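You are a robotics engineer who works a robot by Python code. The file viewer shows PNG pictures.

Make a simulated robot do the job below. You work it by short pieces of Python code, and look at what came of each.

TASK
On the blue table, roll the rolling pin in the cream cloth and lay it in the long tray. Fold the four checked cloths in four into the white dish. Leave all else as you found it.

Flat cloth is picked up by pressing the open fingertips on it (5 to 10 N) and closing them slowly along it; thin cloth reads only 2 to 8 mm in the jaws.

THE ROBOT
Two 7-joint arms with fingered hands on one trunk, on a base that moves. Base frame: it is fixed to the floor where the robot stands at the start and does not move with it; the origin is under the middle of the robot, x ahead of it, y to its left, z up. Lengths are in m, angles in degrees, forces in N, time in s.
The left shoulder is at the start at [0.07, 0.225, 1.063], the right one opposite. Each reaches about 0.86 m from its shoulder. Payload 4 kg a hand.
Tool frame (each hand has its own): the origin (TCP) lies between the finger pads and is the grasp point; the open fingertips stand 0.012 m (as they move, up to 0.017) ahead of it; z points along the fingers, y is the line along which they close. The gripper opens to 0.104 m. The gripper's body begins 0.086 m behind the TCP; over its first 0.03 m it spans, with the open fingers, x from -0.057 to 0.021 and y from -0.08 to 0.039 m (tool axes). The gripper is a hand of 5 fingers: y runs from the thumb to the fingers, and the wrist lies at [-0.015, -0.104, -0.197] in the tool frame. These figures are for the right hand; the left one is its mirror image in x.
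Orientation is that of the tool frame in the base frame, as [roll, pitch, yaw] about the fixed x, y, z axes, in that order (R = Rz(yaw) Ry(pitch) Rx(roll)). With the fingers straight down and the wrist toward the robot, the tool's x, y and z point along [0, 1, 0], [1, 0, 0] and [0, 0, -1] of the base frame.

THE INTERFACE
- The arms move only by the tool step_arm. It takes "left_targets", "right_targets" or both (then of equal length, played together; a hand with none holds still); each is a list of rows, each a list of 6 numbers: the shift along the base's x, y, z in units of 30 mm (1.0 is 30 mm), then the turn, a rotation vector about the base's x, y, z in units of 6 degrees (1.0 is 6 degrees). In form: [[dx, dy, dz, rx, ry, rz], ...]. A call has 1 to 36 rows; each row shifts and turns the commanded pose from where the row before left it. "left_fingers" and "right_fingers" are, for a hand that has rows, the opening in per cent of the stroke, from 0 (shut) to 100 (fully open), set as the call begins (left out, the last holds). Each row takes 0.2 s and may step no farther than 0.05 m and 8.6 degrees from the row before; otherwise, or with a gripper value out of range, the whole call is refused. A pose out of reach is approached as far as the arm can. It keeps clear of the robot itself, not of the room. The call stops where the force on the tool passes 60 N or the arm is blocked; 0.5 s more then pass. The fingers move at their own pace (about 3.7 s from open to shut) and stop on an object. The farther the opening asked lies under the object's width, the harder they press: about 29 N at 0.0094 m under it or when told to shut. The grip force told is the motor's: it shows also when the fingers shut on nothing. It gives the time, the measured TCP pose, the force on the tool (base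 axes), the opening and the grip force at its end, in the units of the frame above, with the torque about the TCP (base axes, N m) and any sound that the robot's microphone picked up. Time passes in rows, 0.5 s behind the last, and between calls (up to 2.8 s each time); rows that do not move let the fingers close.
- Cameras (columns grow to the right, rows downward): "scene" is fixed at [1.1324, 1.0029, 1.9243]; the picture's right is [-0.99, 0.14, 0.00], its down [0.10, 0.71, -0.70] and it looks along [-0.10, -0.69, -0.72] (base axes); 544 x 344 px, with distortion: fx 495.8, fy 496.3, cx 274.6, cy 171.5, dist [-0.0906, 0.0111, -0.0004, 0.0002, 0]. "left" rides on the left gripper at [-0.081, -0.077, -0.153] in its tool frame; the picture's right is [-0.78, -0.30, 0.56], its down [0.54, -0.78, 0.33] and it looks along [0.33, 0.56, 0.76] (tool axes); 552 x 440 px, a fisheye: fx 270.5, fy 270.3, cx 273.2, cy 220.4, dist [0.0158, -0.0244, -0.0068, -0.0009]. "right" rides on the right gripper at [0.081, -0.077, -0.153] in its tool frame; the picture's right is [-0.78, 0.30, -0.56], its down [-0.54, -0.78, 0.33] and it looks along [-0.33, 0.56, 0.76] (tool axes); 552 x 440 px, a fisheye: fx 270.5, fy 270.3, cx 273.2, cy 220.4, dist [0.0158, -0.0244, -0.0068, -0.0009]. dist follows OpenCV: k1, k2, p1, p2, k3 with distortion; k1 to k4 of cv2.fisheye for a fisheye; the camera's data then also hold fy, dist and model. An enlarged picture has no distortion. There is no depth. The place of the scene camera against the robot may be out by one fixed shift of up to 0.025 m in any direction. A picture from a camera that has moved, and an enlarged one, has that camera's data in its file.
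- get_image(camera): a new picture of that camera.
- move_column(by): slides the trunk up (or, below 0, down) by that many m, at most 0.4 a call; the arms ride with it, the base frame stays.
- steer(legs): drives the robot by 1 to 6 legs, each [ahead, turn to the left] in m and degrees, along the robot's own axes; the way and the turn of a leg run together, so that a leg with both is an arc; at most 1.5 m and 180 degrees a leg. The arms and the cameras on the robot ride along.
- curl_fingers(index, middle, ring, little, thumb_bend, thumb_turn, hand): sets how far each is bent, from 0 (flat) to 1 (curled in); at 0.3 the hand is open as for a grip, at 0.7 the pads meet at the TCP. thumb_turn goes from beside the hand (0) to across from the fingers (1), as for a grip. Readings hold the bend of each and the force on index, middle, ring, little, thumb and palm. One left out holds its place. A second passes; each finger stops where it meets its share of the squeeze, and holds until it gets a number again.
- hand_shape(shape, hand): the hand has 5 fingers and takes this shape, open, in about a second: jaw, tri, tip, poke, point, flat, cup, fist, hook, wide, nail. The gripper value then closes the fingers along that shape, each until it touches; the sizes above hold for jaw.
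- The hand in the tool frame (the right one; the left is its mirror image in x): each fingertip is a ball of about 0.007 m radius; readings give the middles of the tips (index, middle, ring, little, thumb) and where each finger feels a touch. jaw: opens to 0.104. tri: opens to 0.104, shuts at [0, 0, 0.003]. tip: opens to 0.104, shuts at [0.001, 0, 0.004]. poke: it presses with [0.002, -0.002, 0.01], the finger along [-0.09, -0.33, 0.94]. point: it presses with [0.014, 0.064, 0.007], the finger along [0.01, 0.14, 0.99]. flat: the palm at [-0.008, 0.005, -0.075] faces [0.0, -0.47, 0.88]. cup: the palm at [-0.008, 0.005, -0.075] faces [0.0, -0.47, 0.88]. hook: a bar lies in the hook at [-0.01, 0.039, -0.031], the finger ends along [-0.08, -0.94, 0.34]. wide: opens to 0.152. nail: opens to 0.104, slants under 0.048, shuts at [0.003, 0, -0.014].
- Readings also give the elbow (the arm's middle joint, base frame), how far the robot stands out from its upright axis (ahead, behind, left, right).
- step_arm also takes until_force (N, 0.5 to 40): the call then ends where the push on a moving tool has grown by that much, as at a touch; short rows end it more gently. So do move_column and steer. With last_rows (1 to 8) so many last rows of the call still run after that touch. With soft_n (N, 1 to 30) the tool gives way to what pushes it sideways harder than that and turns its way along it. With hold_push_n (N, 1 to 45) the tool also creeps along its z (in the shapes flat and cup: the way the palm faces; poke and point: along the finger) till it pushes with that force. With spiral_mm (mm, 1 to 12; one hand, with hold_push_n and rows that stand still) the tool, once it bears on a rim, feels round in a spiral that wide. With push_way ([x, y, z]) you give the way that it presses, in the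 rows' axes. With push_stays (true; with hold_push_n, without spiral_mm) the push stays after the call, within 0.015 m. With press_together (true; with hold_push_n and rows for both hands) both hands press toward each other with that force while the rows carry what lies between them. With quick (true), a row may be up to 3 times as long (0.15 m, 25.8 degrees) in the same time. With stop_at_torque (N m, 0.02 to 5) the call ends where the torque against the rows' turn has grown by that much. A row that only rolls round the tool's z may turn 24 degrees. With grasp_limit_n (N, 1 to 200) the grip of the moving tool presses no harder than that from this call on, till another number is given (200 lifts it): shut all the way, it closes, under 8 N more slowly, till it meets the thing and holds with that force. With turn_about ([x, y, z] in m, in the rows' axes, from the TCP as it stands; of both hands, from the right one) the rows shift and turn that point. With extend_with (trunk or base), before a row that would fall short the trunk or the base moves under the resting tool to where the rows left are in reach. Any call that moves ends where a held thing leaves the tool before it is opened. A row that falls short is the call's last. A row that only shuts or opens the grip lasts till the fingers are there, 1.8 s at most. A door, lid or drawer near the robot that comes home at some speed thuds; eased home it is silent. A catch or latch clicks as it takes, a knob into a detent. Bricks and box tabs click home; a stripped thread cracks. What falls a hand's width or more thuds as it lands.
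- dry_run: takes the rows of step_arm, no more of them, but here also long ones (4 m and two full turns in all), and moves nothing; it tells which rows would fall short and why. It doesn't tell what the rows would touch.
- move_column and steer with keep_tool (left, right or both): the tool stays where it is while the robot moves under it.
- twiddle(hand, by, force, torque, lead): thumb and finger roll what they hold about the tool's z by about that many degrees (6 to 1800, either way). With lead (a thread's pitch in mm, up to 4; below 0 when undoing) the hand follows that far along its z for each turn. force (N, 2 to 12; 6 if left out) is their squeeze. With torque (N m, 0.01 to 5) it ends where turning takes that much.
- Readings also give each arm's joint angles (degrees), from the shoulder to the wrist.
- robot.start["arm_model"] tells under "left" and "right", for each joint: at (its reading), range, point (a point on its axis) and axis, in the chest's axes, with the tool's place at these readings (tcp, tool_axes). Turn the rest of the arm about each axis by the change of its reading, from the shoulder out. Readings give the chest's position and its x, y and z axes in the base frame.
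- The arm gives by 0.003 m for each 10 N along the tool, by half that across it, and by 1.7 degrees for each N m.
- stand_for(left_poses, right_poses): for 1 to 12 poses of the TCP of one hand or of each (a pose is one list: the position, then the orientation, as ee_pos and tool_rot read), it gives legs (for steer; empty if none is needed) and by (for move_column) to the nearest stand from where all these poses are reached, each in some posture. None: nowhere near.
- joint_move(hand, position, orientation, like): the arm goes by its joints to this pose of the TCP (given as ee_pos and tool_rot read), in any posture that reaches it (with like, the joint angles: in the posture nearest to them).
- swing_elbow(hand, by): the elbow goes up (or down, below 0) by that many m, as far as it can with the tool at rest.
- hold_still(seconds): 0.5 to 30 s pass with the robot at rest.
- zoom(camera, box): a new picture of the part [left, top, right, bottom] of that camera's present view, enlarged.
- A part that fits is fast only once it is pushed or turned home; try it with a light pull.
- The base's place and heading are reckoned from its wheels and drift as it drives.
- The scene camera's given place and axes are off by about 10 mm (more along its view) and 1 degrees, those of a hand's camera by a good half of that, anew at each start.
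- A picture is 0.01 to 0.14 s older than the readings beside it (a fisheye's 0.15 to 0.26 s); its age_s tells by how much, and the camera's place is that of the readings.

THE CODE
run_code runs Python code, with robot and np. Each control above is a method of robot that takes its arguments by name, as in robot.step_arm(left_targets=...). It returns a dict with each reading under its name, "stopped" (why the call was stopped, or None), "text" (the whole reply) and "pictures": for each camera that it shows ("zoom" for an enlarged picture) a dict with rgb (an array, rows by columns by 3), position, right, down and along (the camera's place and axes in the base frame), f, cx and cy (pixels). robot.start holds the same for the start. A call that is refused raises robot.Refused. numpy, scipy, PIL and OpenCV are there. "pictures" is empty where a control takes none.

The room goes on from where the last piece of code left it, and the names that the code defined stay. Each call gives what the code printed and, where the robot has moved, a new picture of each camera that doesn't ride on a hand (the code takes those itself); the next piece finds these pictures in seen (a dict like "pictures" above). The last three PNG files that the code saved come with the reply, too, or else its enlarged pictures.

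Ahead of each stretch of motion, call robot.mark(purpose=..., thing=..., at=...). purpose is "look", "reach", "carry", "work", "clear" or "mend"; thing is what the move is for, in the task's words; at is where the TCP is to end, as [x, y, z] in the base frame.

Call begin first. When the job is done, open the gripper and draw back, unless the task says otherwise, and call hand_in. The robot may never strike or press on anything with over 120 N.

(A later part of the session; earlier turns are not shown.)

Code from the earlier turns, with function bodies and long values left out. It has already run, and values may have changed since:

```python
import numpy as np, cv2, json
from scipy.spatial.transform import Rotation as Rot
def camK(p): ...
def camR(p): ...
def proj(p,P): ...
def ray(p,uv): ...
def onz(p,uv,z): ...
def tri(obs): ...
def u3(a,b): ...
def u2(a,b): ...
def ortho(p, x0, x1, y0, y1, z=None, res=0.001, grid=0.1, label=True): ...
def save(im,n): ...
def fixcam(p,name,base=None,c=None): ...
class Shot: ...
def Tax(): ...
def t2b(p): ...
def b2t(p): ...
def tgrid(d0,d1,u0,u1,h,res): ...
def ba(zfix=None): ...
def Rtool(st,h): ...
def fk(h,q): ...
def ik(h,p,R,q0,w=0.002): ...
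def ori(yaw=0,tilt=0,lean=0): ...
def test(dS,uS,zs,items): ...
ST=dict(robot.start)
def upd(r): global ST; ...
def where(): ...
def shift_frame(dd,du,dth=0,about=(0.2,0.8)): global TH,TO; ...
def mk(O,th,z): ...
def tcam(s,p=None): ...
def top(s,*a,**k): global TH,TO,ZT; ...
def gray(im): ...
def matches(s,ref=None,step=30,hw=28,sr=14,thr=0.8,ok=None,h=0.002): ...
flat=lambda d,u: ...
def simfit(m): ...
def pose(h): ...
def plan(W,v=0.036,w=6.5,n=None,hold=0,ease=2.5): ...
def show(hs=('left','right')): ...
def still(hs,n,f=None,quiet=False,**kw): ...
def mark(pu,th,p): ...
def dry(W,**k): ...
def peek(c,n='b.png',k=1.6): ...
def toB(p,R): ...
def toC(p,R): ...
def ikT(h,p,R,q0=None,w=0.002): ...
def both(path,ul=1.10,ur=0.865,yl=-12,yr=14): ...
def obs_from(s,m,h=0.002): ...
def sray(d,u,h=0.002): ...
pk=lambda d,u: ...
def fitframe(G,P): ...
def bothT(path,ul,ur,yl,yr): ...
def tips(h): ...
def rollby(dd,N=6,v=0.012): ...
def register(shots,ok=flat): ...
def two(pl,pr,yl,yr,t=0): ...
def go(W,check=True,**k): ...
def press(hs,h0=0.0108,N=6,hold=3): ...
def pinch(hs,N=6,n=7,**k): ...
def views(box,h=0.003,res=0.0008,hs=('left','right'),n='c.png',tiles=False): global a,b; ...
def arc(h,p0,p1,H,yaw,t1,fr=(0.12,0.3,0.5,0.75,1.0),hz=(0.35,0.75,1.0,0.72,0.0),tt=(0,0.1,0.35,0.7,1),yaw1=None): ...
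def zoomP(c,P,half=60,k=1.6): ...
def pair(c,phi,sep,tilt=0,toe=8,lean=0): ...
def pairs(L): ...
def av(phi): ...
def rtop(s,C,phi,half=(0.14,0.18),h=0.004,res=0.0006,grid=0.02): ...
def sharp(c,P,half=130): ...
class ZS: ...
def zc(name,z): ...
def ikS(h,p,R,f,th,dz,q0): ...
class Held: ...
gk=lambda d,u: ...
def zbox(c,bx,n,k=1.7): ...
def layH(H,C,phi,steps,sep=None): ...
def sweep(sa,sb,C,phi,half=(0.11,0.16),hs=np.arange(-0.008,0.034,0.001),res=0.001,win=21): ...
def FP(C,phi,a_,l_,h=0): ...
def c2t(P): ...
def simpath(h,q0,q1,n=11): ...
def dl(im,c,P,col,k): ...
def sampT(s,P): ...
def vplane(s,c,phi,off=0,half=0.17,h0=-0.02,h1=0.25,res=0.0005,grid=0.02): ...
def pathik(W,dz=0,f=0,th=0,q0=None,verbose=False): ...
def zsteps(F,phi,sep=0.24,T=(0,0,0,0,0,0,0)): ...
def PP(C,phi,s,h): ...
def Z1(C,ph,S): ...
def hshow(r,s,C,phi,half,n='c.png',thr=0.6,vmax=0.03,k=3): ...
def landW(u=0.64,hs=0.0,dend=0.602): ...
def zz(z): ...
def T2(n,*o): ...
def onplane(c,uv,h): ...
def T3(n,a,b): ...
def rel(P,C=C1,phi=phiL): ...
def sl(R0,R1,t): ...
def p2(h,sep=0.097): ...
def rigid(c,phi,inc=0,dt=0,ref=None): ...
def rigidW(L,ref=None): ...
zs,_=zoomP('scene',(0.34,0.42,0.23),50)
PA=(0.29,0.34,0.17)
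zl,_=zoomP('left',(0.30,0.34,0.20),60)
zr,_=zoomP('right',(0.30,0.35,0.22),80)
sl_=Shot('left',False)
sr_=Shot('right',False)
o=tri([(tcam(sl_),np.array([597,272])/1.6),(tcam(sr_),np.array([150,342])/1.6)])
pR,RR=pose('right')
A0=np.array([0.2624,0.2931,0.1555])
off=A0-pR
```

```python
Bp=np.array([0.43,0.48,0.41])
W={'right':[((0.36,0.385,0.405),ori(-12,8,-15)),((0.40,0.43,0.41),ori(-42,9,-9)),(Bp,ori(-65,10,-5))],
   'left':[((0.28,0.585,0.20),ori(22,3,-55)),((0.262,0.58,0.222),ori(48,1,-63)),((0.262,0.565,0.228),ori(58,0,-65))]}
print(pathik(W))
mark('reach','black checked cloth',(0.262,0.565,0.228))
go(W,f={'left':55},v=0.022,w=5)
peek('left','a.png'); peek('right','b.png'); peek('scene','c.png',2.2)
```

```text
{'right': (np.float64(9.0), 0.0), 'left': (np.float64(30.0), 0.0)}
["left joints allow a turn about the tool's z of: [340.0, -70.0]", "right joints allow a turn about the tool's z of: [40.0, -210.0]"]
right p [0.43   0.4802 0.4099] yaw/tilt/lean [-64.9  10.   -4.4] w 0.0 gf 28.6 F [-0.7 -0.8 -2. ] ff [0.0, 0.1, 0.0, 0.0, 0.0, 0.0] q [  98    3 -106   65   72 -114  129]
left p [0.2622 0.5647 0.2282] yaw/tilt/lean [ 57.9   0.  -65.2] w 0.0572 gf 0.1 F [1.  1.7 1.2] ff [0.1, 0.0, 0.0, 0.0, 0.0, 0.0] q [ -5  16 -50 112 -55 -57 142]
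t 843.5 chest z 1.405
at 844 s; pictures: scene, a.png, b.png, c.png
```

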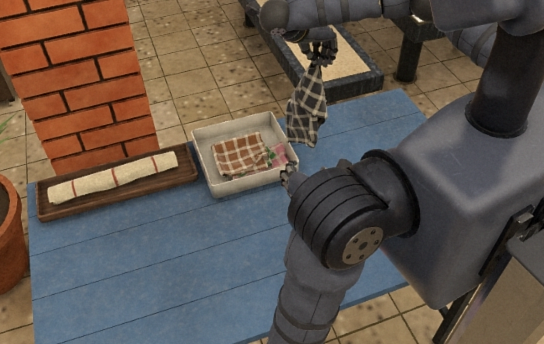

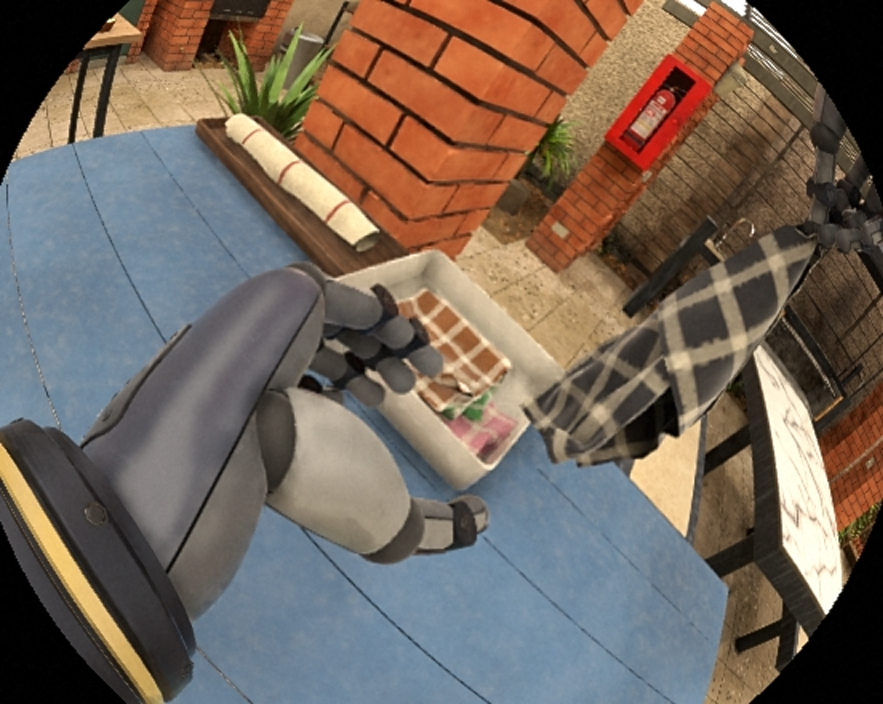

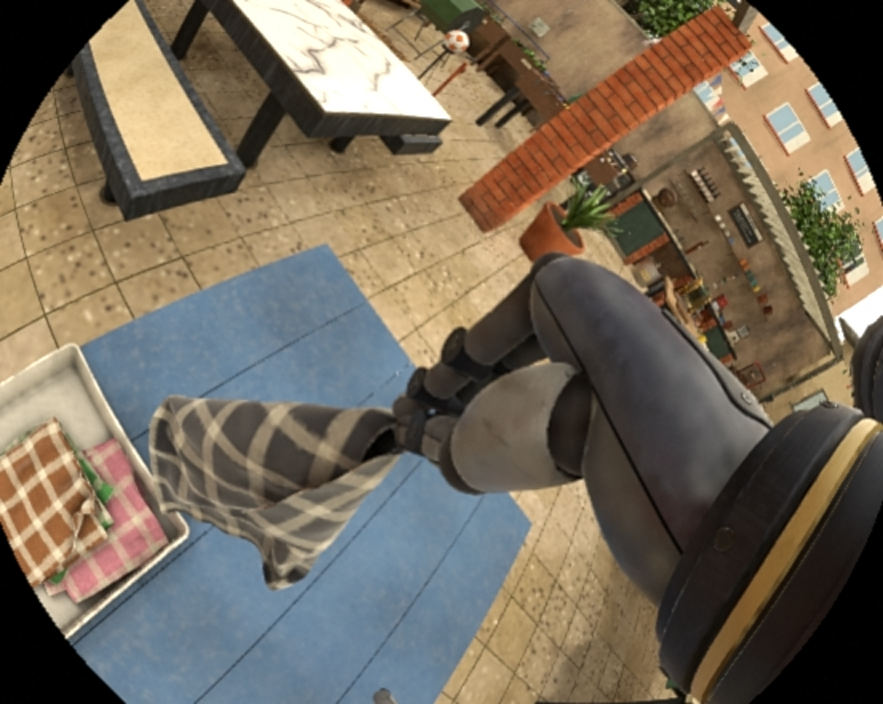

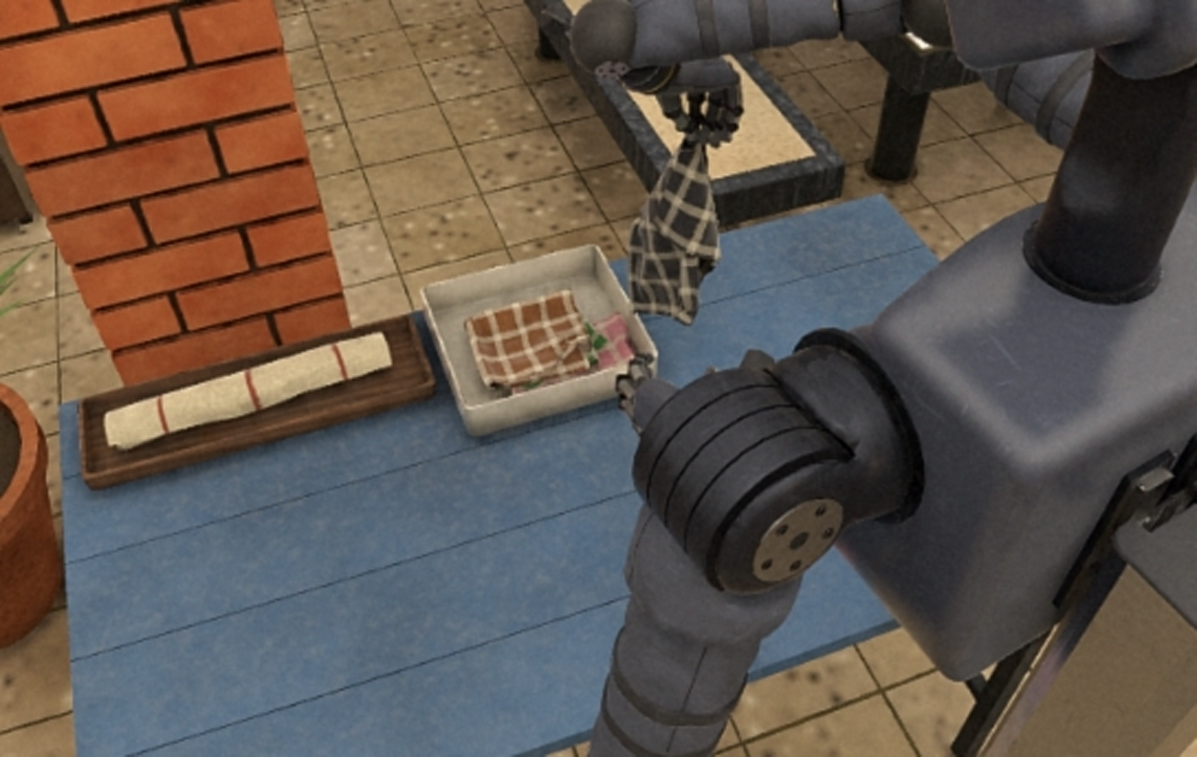

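```python
PA=(0.36,0.49,0.19)
zl,_=zoomP('left',PA,70); zr,_=zoomP('right',PA,60); zs,_=zoomP('scene',(0.39,0.50,0.22),36)
cl=zc('left',zl); cr=zc('right',zr); cs=zc('scene',zs)
save(cv2.resize(zl['rgb'],None,fx=1.6,fy=1.6),'a.png'); save(cv2.resize(zr['rgb'],None,fx=1.6,fy=1.6),'b.png'); save(cv2.resize(zs['rgb'],None,fx=1.6,fy=1.6),'c.png')
```

```text
at 845 s; pictures: a.png, b.png, c.png
```

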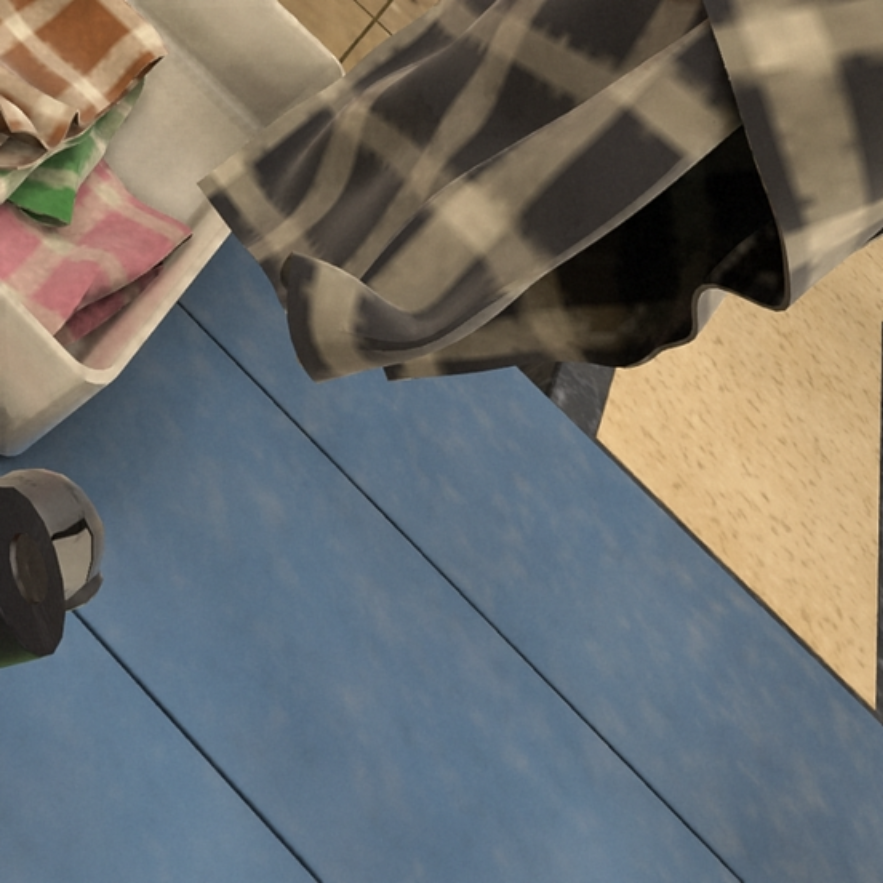

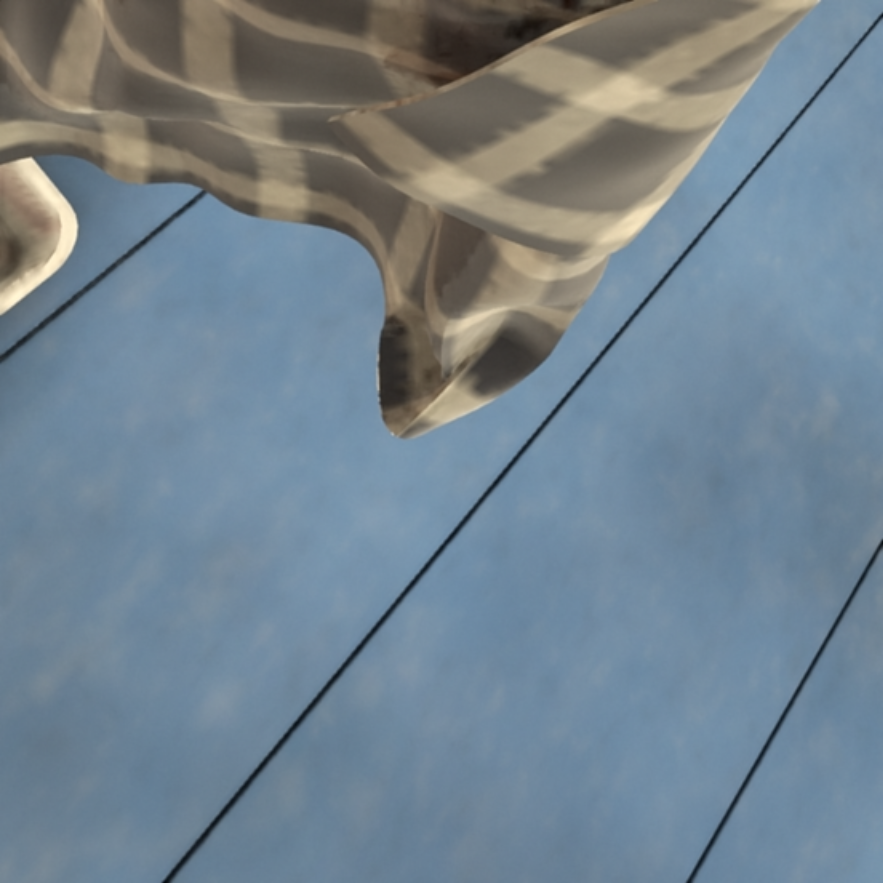

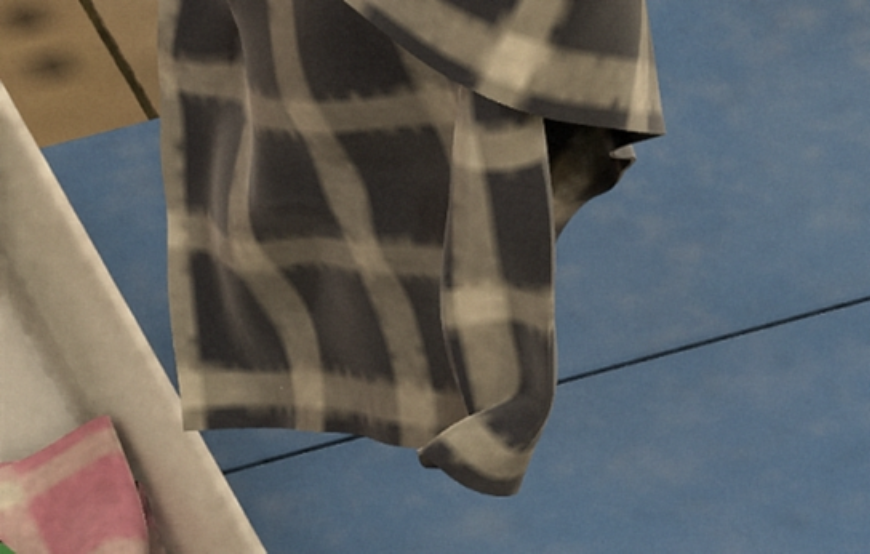

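```python
k=1.6
print('tip l,r',tri([(cl,np.array([290,256])/k),(cr,np.array([400,436])/k)]))
print('tip l,s',tri([(cl,np.array([290,256])/k),(cs,np.array([420,455])/k)]))
print('end2 l,s',tri([(cl,np.array([315,379])/k),(cs,np.array([519,493])/k)]))
print('cross l,s',tri([(cl,np.array([470,212])/k),(cs,np.array([478,303])/k)]))
print('cross2 l,s',tri([(cl,np.array([650,80])/k),(cs,np.array([475,148])/k)]))
print('K1 l,s',tri([(cl,np.array([197,183])/k),(cs,np.array([184,430])/k)]))
for nm,p in [('tip',None)]:
    pass
P1=tri([(cl,np.array([315,379])/k),(cs,np.array([519,493])/k)])[0]; P2=tri([(cl,np.array([470,212])/k),(cs,np.array([478,303])/k)])[0]
print(proj(cr,np.array([P1,P2]))*k)
print(tips('left'))
```

```text
tip l,r (array([0.369 , 0.519 , 0.1912]), [0.0001, 0.0001])
tip l,s (array([0.3532, 0.5205, 0.2044]), [0.0019, 0.0019])
end2 l,s (array([0.3401, 0.5026, 0.1984]), [0.0021, 0.0021])
cross l,s (array([0.3695, 0.5025, 0.229 ]), [0.0032, 0.0032])
cross2 l,s (array([0.3792, 0.5008, 0.2662]), [0.0027, 0.0027])
K1 l,s (array([0.453 , 0.5355, 0.1265]), [0.0018, 0.0018])
[[552.5235 468.7477]
 [533.5032 358.7981]]
[[0.2867 0.593  0.2318]
 [0.2806 0.5954 0.2161]
 [0.2722 0.6009 0.2025]
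 [0.2583 0.6124 0.1944]
 [0.245  0.5323 0.2263]]
at 845 s; pictures: none, as the robot has not moved
```

```python
for a_,b_ in [((335,320),(445,412)),((470,212),(455,335)),((470,212),(500,318)),((525,260),(555,322)),((315,379),(490,400)),((315,379),(450,425)),((420,335),(510,360)),((650,80),(540,262))]:
    print(a_,b_,tri([(cl,np.array(a_)/k),(cr,np.array(b_)/k)]))
```

```text
(335, 320) (445, 412) (array([0.3647, 0.507 , 0.1904]), [0.0024, 0.0024])
(470, 212) (455, 335) (array([0.3822, 0.505 , 0.2191]), [0.0028, 0.0028])
(470, 212) (500, 318) (array([0.3789, 0.5019, 0.2222]), [0.0013, 0.0013])
(525, 260) (555, 322) (array([0.3705, 0.4934, 0.2271]), [0.0011, 0.0011])
(315, 379) (490, 400) (array([0.3568, 0.4994, 0.1832]), [0.0002, 0.0002])
(315, 379) (450, 425) (array([0.3587, 0.5032, 0.1805]), [0.0042, 0.0042])
(420, 335) (510, 360) (array([0.3649, 0.4951, 0.2022]), [0.0021, 0.0021])
(650, 80) (540, 262) (array([0.3907, 0.5014, 0.2603]), [0.0008, 0.0008])
at 845 s; pictures: none, as the robot has not moved
```

```python
Rl=ori(68,0,-66); G=np.array([0.384,0.4995,0.200]); zl_=Rl[:,2]; print(zl_)
W={'left':[(G-0.075*zl_,ori(64,0,-66)),(G-0.035*zl_,Rl),(G,Rl)]}
print(pathik(W))
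mark('reach','black checked cloth',G)
go(W,v=0.02)
print(tips('left'))
z,_=zoomP('left',G,90); save(cv2.resize(z['rgb'],None,fx=1.5,fy=1.5),'a.png')
z,_=zoomP('right',G,50); save(cv2.resize(z['rgb'],None,fx=1.5,fy=1.5),'b.png')
z,_=zoomP('scene',G,30); save(cv2.resize(z['rgb'],None,fx=1.5,fy=1.5),'c.png')
```

```text
[ 0.847  -0.3422 -0.4067]
{'left': (np.float64(17.0), 0.0)}
["left joints allow a turn about the tool's z of: [360.0, -20.0]"]
left p [0.3839 0.4993 0.2001] yaw/tilt/lean [ 67.8  -0.4 -66. ] w 0.0572 gf 0.0 F [-1.2  0.   1. ] ff [0.0, 0.0, 0.0, 0.1, 0.0, 0.1] q [ 17  -3 -58  78 -56 -66 158]
t 847.1 chest z 1.405
[[0.4032 0.5315 0.2035]
 [0.3969 0.5326 0.1877]
 [0.3878 0.5364 0.174 ]
 [0.3723 0.5452 0.1656]
 [0.3726 0.4644 0.1985]]
at 847 s; pictures: scene, a.png, b.png, c.png
```

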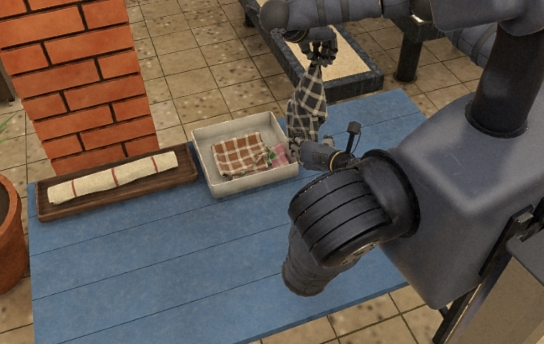

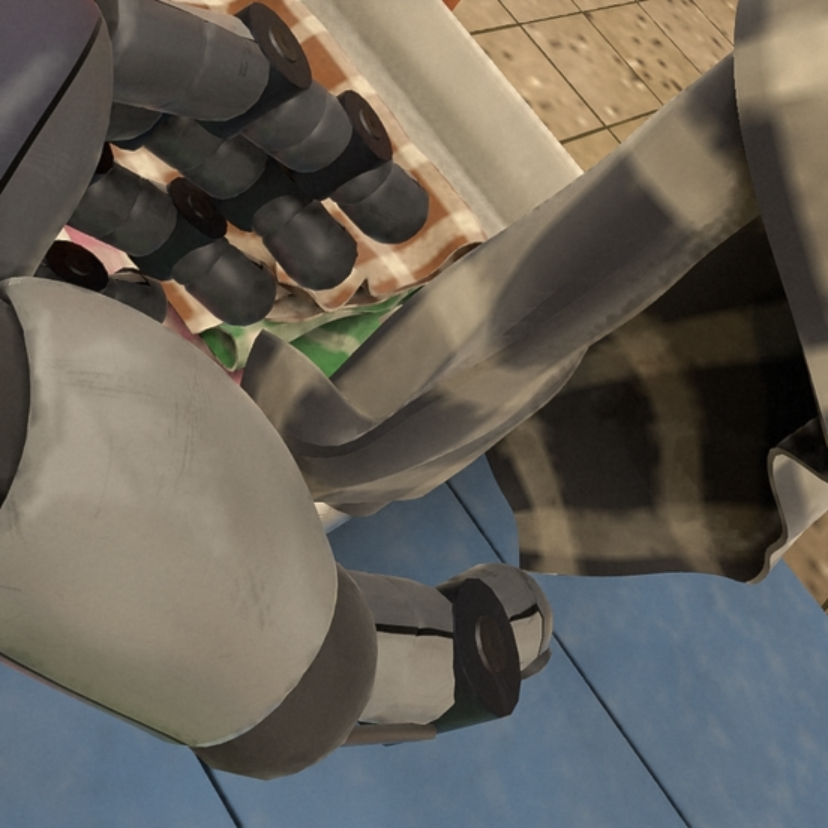

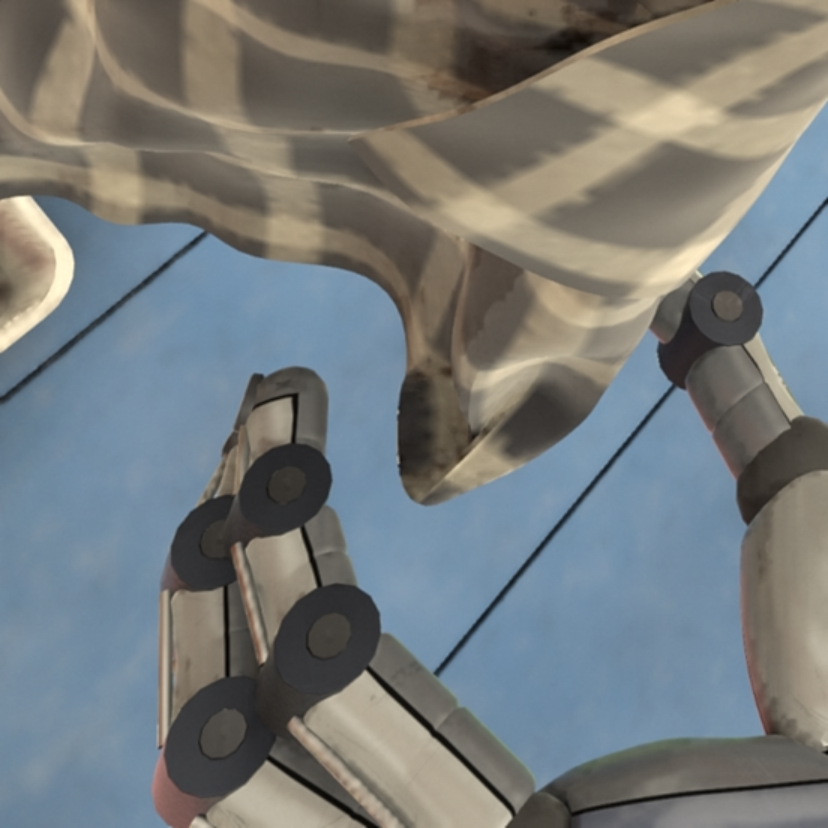

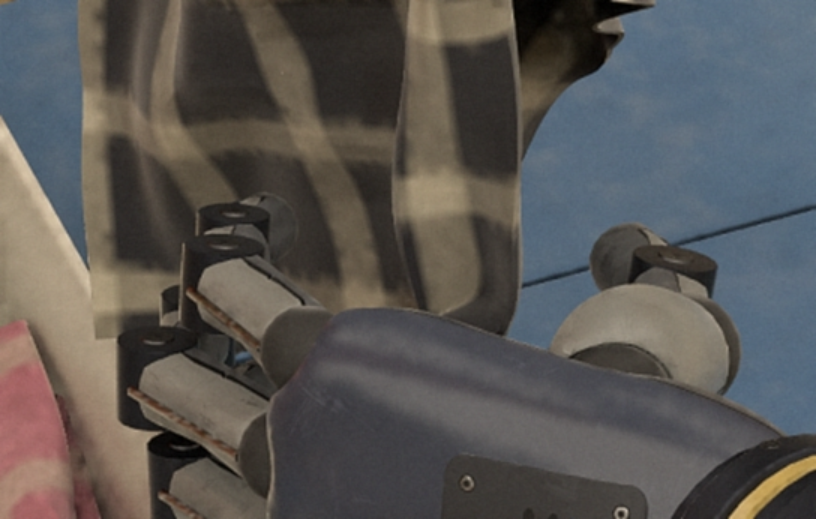

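```python
G2=G+[0.003,0,0.004]
mark('work','black checked cloth',G2)
go({'left':[(G2,Rl)]},f={'left':0},n=2,hold=9,check=False)
print(np.array(ST['left_fingertips'])[[0,1,2,4]].round(4).tolist())
z,_=zoomP('left',G,90); save(cv2.resize(z['rgb'],None,fx=1.5,fy=1.5),'a.png')
z,_=zoomP('right',G,50); save(cv2.resize(z['rgb'],None,fx=1.5,fy=1.5),'b.png')
```

```text
["left joints allow a turn about the tool's z of: [360.0, -20.0]"]
left p [0.3868 0.5001 0.2038] yaw/tilt/lean [ 68.4   0.1 -66. ] w 0.0 gf 25.1 F [-1.3  0.2  0.5] ff [0.1, 0.1, 0.1, 0.1, 0.0, 0.0] q [ 20  -2 -62  77 -54 -69 159]
t 849.7 chest z 1.4046
[[-0.0067, 0.0057, 0.0052], [0.0113, 0.0029, 0.0046], [0.0276, 0.0007, 0.0], [-0.0007, -0.01, 0.005]]
at 850 s; pictures: scene, a.png, b.png
```

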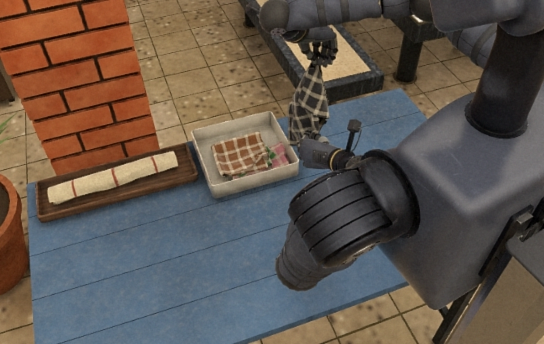

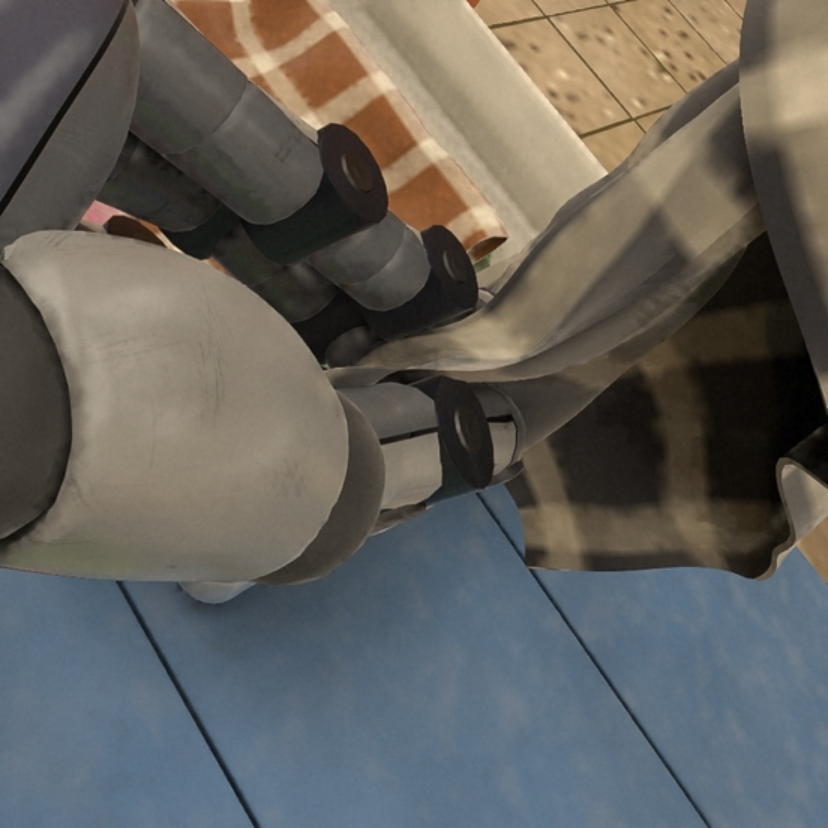

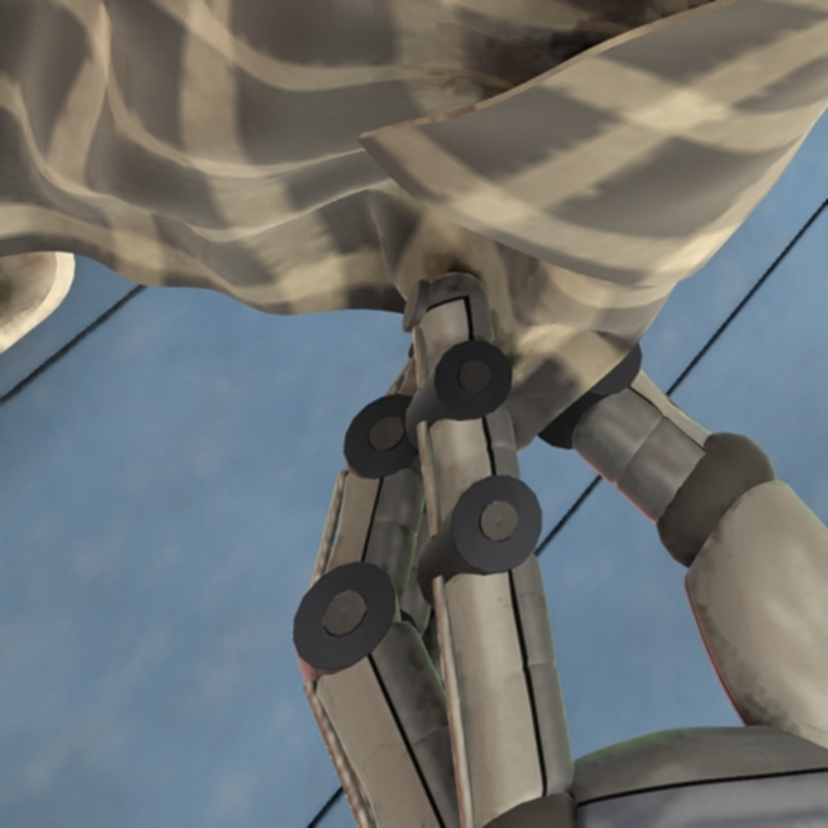

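```python
def endA(B,L,inc,az): return np.array(B)+L*(np.sin(np.radians(inc))*av(az)+[0,0,-np.cos(np.radians(inc))])
B1,B2,B3=(0.39,0.45,0.41),(0.335,0.425,0.36),(0.28,0.405,0.255)
W={'right':[(B1,ori(-45,8,-5)),(B2,ori(-28,6,-3)),(B3,ori(-17,4,0))],
   'left':[(endA(B1,0.206,25,98),ori(36,0,-58)),(endA(B2,0.205,55,76),ori(0,2,-33)),(endA(B3,0.206,90,68),ori(-27,4,0))]}
print(pathik(W))
mark('mend','black checked cloth',W['left'][-1][0])
go(W,v=0.022,w=5)
for h in ('left','right'): print(np.array(ST[h+'_fingertips'])[[0,1,2,4]].round(4).tolist())
peek('left','a.png'); peek('right','b.png'); peek('scene','c.png',2.2)
```

```text
{'right': (np.float64(14.0), 0.0), 'left': (np.float64(34.0), 0.0)}
["left joints allow a turn about the tool's z of: [20.0, -150.0]", "right joints allow a turn about the tool's z of: [60.0, -80.0]"]
right p [0.2797 0.4045 0.255 ] yaw/tilt/lean [-17.1   4.   -0.3] w 0.0 gf 29.0 F [ 0.6 -0.8 -0.7] ff [0.1, 0.1, 0.1, 0.0, 0.1, 0.0] q [  91   31 -125  126   37  -90  134]
left p [0.3576 0.5959 0.255 ] yaw/tilt/lean [-26.9   3.6  -0.1] w 0.0 gf 29.0 F [1.  0.2 0.1] ff [0.1, 0.1, 0.0, 0.0, 0.1, 0.0] q [  87   29 -115  100   42  -38   64]
t 856.0 chest z 1.403
[[-0.0087, 0.0075, 0.0047], [0.0097, 0.0016, 0.0029], [0.0279, -0.0002, 0.0001], [-0.0007, -0.0049, 0.0029]]
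[[0.0068, 0.0042, 0.0053], [-0.0094, -0.002, 0.0034], [-0.0287, -0.0003, 0.0005], [0.0004, 0.0003, 0.0013]]
at 857 s; pictures: scene, a.png, b.png, c.png
```

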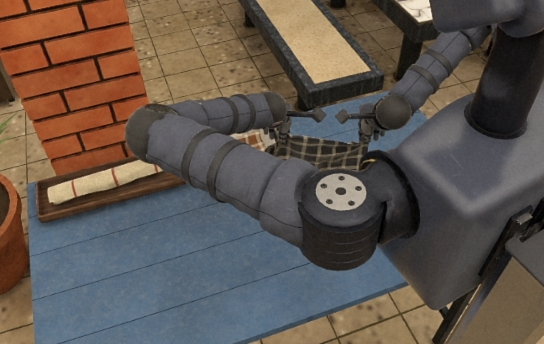

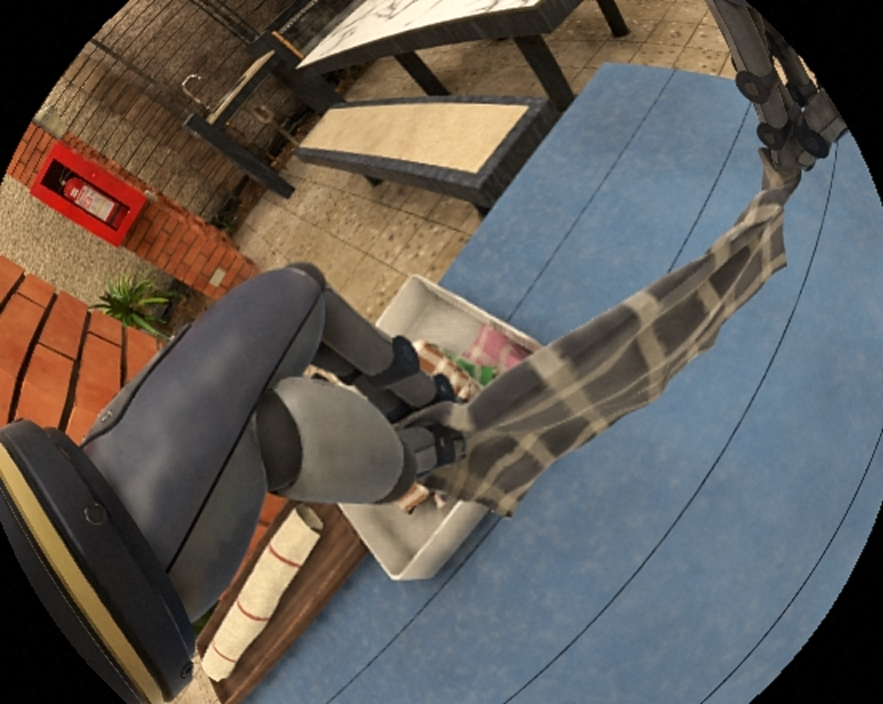

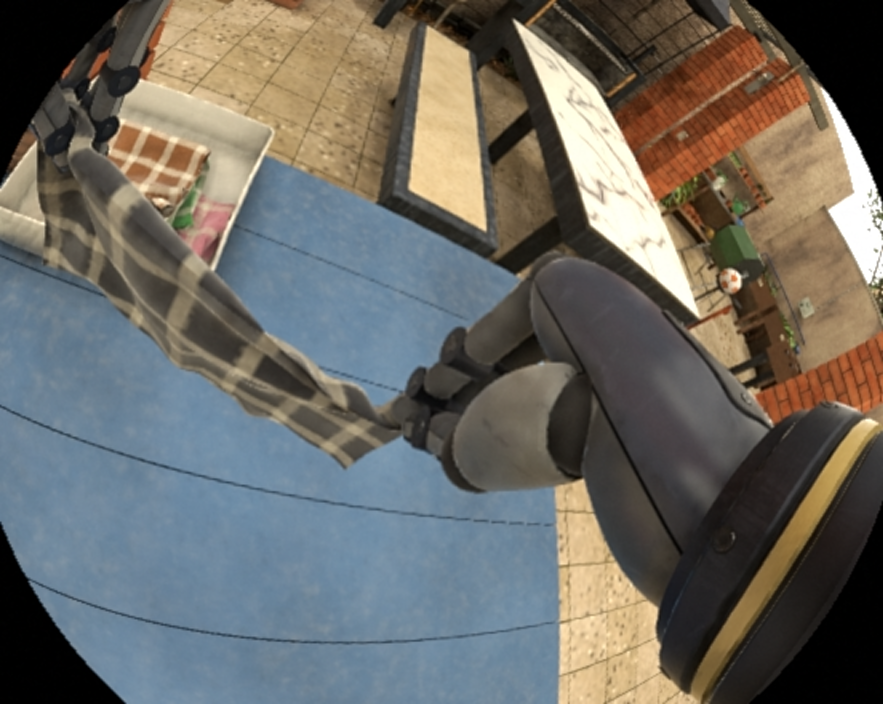

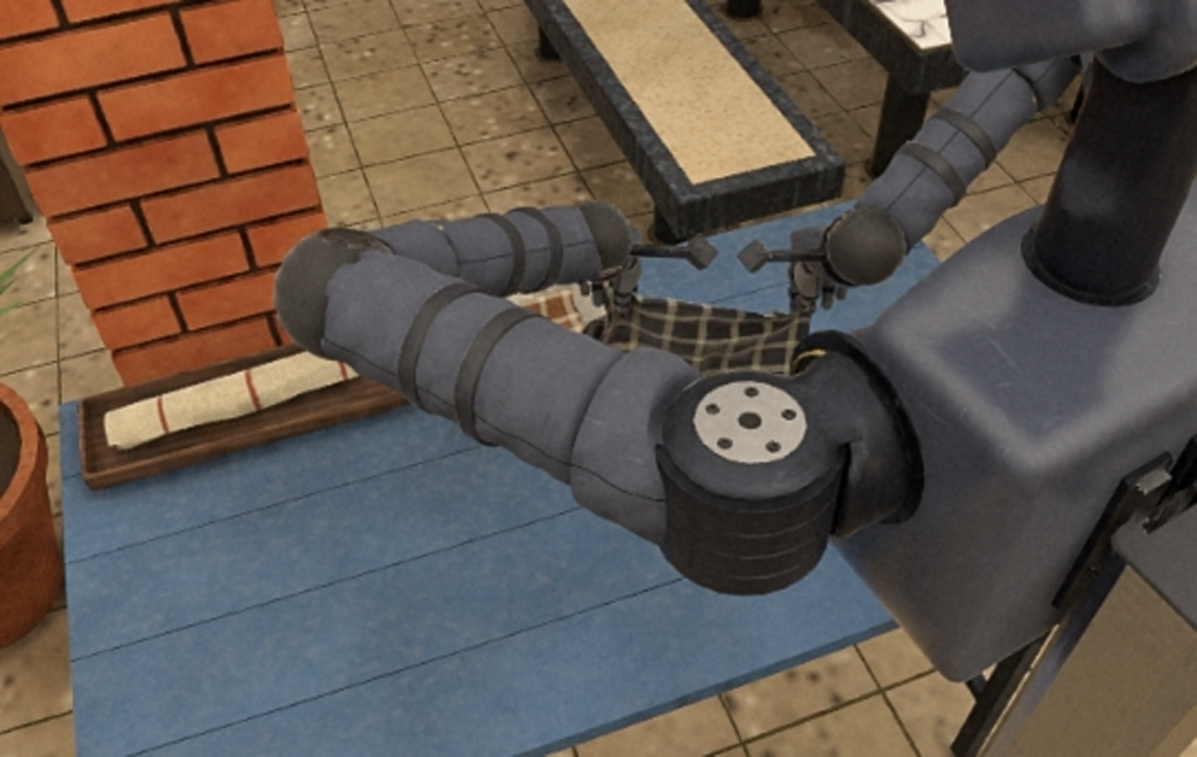

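```python
H=Held(); print(H.c,H.phi,H.sep)
z,_=zoomP('left',pose('right')[0]-[0,0,0.04],45); save(cv2.resize(z['rgb'],None,fx=1.5,fy=1.5),'a.png')
z,_=zoomP('right',pose('right')[0]+[0.01,0.03,-0.04],80); save(cv2.resize(z['rgb'],None,fx=1.5,fy=1.5),'b.png')
z,_=zoomP('scene',H.c-[0,0,0.03],60); save(cv2.resize(z['rgb'],None,fx=1.8,fy=1.8),'c.png')
```

```text
[0.3186 0.5002 0.255 ] -22.145375377588337 0.2066510343550208
at 857 s; pictures: a.png, b.png, c.png
```

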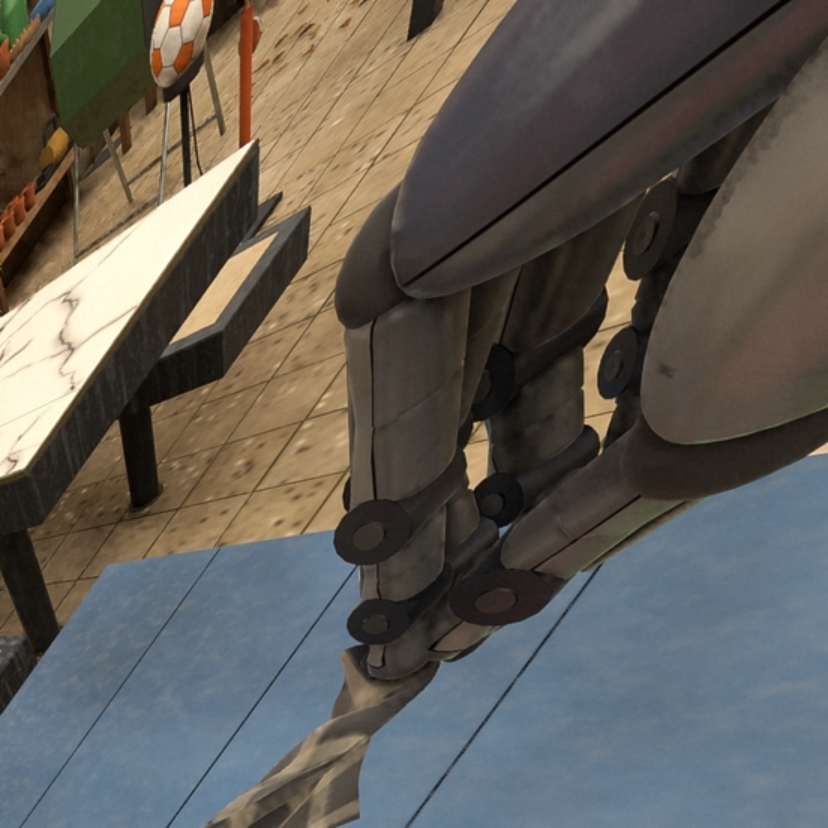

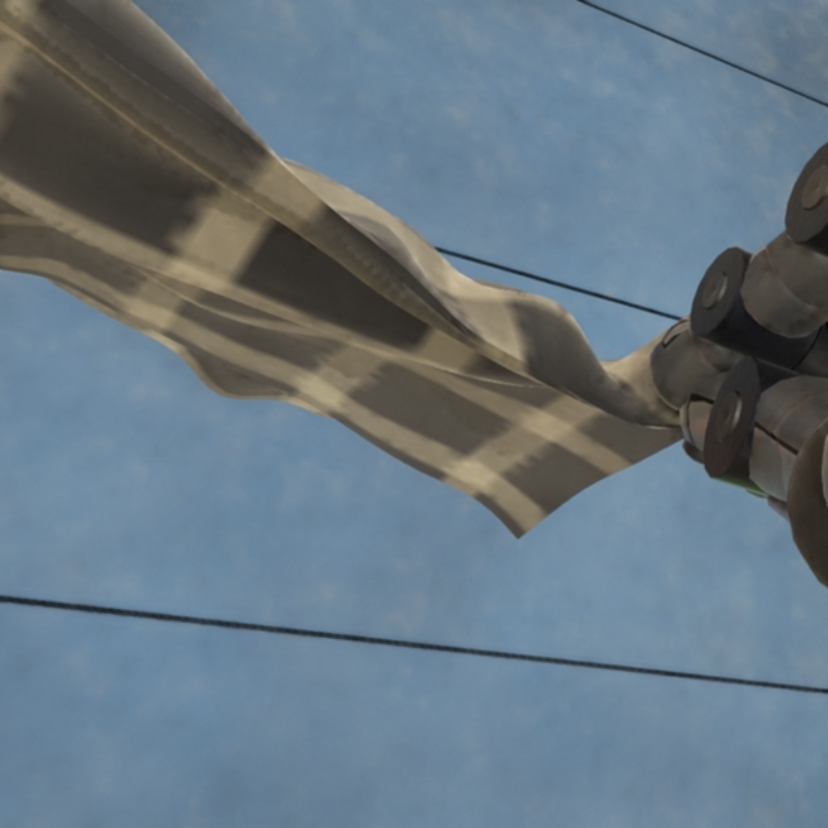

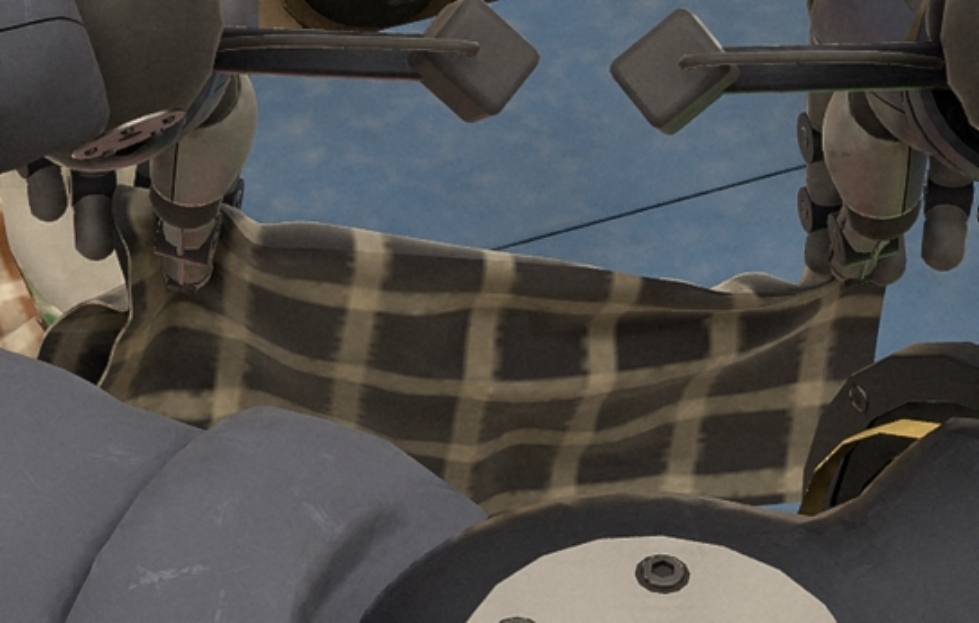

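```python
phiL=-25; Ce=np.array([0.285,0.465]); sepL=H.sep-0.002
Wa=H.at([(PP(Ce,phiL,-0.10,0.215),phiL,-1,sepL),(PP(Ce,phiL,-0.225,0.188),phiL,-3,sepL)])
Wb=H.at([(PP(Ce,phiL,-0.225+s,h),phiL,-3+2*min(1,s/0.15),sepL) for s,h in [(.04,.162),(.09,.134),(.14,.102),(.19,.06),(.225,.021)]])
Wt={h:Wa[h]+Wb[h] for h in Wa}
print(pathik(Wt)); r=dry(Wt)
print([np.round(p,3).tolist() for p,R in Wt['left']]); print([np.round(p,3).tolist() for p,R in Wt['right']])
print(b2t(ST['left_elbow']),b2t(ST['right_elbow']))
```

```text
{'left': (np.float64(10.0), 0.0), 'right': (np.float64(0.0), 0.0109)}
right hand would fall short: row 2 (row 2: the arm would meet the robot's body; short by 0.077 m and 2.0 degrees; another posture of the arm reaches the last pose; with extend_with the robot looks for a place from which the rows are in reach)
[[0.238, 0.6, 0.215], [0.124, 0.653, 0.188], [0.161, 0.636, 0.162], [0.206, 0.615, 0.134], [0.251, 0.594, 0.102], [0.297, 0.573, 0.06], [0.328, 0.558, 0.021]]
[[0.151, 0.415, 0.215], [0.038, 0.467, 0.188], [0.074, 0.45, 0.162], [0.119, 0.429, 0.134], [0.165, 0.408, 0.102], [0.21, 0.387, 0.06], [0.242, 0.372, 0.021]]
[0.1193 0.905  0.58  ] [0.2353 0.1644 0.595 ]
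at 857 s; pictures: scene
```

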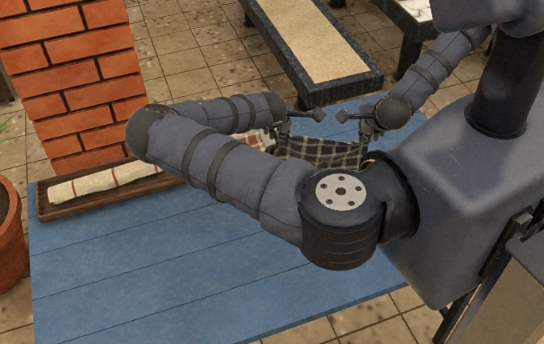

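```python
def layW(Ce,phi,run=0.225):
    Wa=H.at([(PP(Ce,phi,-run,0.188),phi,-3,sepL)])
    Wb=H.at([(PP(Ce,phi,-run+s*run/0.225,h),phi,-3+2*min(1,s/0.15),sepL) for s,h in [(.04,.162),(.09,.134),(.14,.102),(.19,.06),(.225,.021)]])
    return Wa,Wb
for Ce,phi in [((0.355,0.36),-25),((0.34,0.39),-25),((0.33,0.42),-20),((0.32,0.47),-15),((0.32,0.44),-25),((0.34,0.39),-32)]:
    Wa,Wb=layW(Ce,phi); Wt={h:Wa[h]+Wb[h] for h in Wa}
    c=PP(Ce,phi,-0.065,0.012)
    print(Ce,phi,{k:(float(v[0]),v[1]) for k,v in pathik(Wt).items()},'fold2',{k:(float(v[0]),v[1]) for k,v in pathik(pairs([(c,phi+90,0.10,2,15,9)]),q0={'left':np.array([4,8,-58,83,-34,-80,112.]),'right':np.array([40,14,-80,52,98,-36,-60.])}).items()})
    r=dry(Wt)
```

```text
(0.355, 0.36) -25 {'left': (12.0, 0.0), 'right': (0.0, 0.0)} fold2 {'left': (1.0, 0.0), 'right': (47.0, 0.0)}
every row is in reach
(0.34, 0.39) -25 {'left': (20.0, 0.0), 'right': (0.0, 0.0)} fold2 {'left': (8.0, 0.0), 'right': (48.0, 0.0)}
every row is in reach
(0.33, 0.42) -20 {'left': (15.0, 0.0), 'right': (0.0, 0.0)} fold2 {'left': (10.0, 0.0), 'right': (46.0, 0.0)}
right hand would fall short: row 1 (row 1: the arm would meet the robot's body; short by 0.022 m and 0.0 degrees; another posture of the arm reaches the last pose; with extend_with the robot looks for a place from which the rows are in reach)
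(0.32, 0.47) -15 {'left': (10.0, 0.0), 'right': (0.0, 0.0)} fold2 {'left': (14.0, 0.0), 'right': (41.0, 0.0)}
right hand would fall short: row 1 (row 1: the arm would meet the robot's body; short by 0.031 m and 1.0 degrees; another posture of the arm reaches the last pose; with extend_with the robot looks for a place from which the rows are in reach)
(0.32, 0.44) -25 {'left': (15.0, 0.0), 'right': (0.0, 0.0)} fold2 {'left': (17.0, 0.0), 'right': (46.0, 0.0)}
right hand would fall short: row 1 (row 1: the arm would meet the robot's body; short by 0.025 m and 0.0 degrees; another posture of the arm reaches the last pose; with extend_with the robot looks for a place from which the rows are in reach)
(0.34, 0.39) -32 {'left': (17.0, 0.0), 'right': (0.0, 0.0)} fold2 {'left': (13.0, 0.0), 'right': (49.0, 0.0)}
every row is in reach
at 857 s; pictures: scene
```

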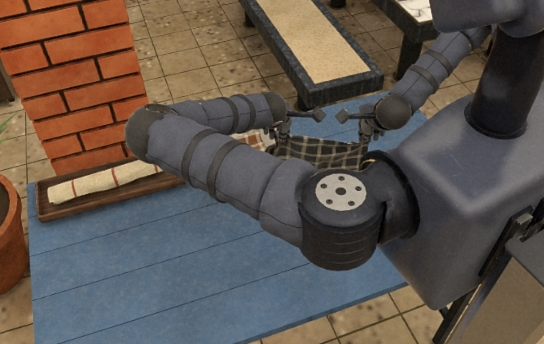

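```python
Ce=(0.338,0.392); phiL=-31
Wa,Wb=layW(Ce,phiL); Wt={h:Wa[h]+Wb[h] for h in Wa}
r=dry(Wt); assert 'every row is in reach' in r['text']
mark('carry','black checked cloth',Wa['left'][-1][0])
go(Wa,v=0.022)
print(np.array(ST['right_fingertips'])[[0,1,2,4]].round(4).tolist())
if ST['right_grip_force']>20:
    mark('work','black checked cloth',Wb['left'][-1][0])
    go(Wb,v=0.022)
SL=Shot('left'); SR=Shot('right')
C2=PP(Ce,phiL,-0.07,0)[:2]
ims=[rtop(s,C2,phiL,(0.14,0.17),h=0.006,res=0.0005) for s in (SL,SR)]
save(np.hstack(ims),'a.png')
peek('left','b.png'); peek('right','c.png')
```

```text
every row is in reach
["left joints allow a turn about the tool's z of: [40.0, -120.0]", "right joints allow a turn about the tool's z of: [0.0, -130.0]"]
left p [0.1965 0.5948 0.1872] yaw/tilt/lean [-36.    0.8  -0.3] w 0.0 gf 28.6 F [0.8 0.4 1.4] ff [0.1, 0.0, 0.1, 0.1, 0.0, 0.0] q [  74   39 -118  121   18  -45   71]
right p [0.0921 0.4196 0.1878] yaw/tilt/lean [-25.7   1.1  -0.1] w 0.0 gf 29.2 F [ 1.6 -0.4 -0.2] ff [0.0, 0.1, 0.0, 0.1, 0.0, 0.0] q [  67   12 -129  133   35 -115  168]
t 859.7 chest z 1.405
[[0.0068, 0.0042, 0.0053], [-0.0094, -0.002, 0.0034], [-0.0287, -0.0003, 0.0005], [0.0004, 0.0003, 0.0013]]
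["left joints allow a turn about the tool's z of: [0.0, 0.0]", "right joints allow a turn about the tool's z of: [150.0, -90.0]"]
left p [0.391  0.4804 0.0215] yaw/tilt/lean [-35.5   2.7   0. ] w 0.0 gf 15.7 F [ 0.2 -1.1  1.9] ff [0.0, 0.0, 0.1, 0.4, 0.1, 0.0] q [  59   -8 -129   36   62   -8   41]
right p [0.2853 0.3048 0.0217] yaw/tilt/lean [-26.    2.9   0.1] w 0.0 gf 28.9 F [ 0.2  1.  -0.7] ff [0.0, 0.0, 0.0, 0.0, 0.1, 0.0] q [  56   36 -122   93   10  -72  138]
t 863.4 chest z 1.4052
at 864 s; pictures: scene, a.png, b.png, c.png
```

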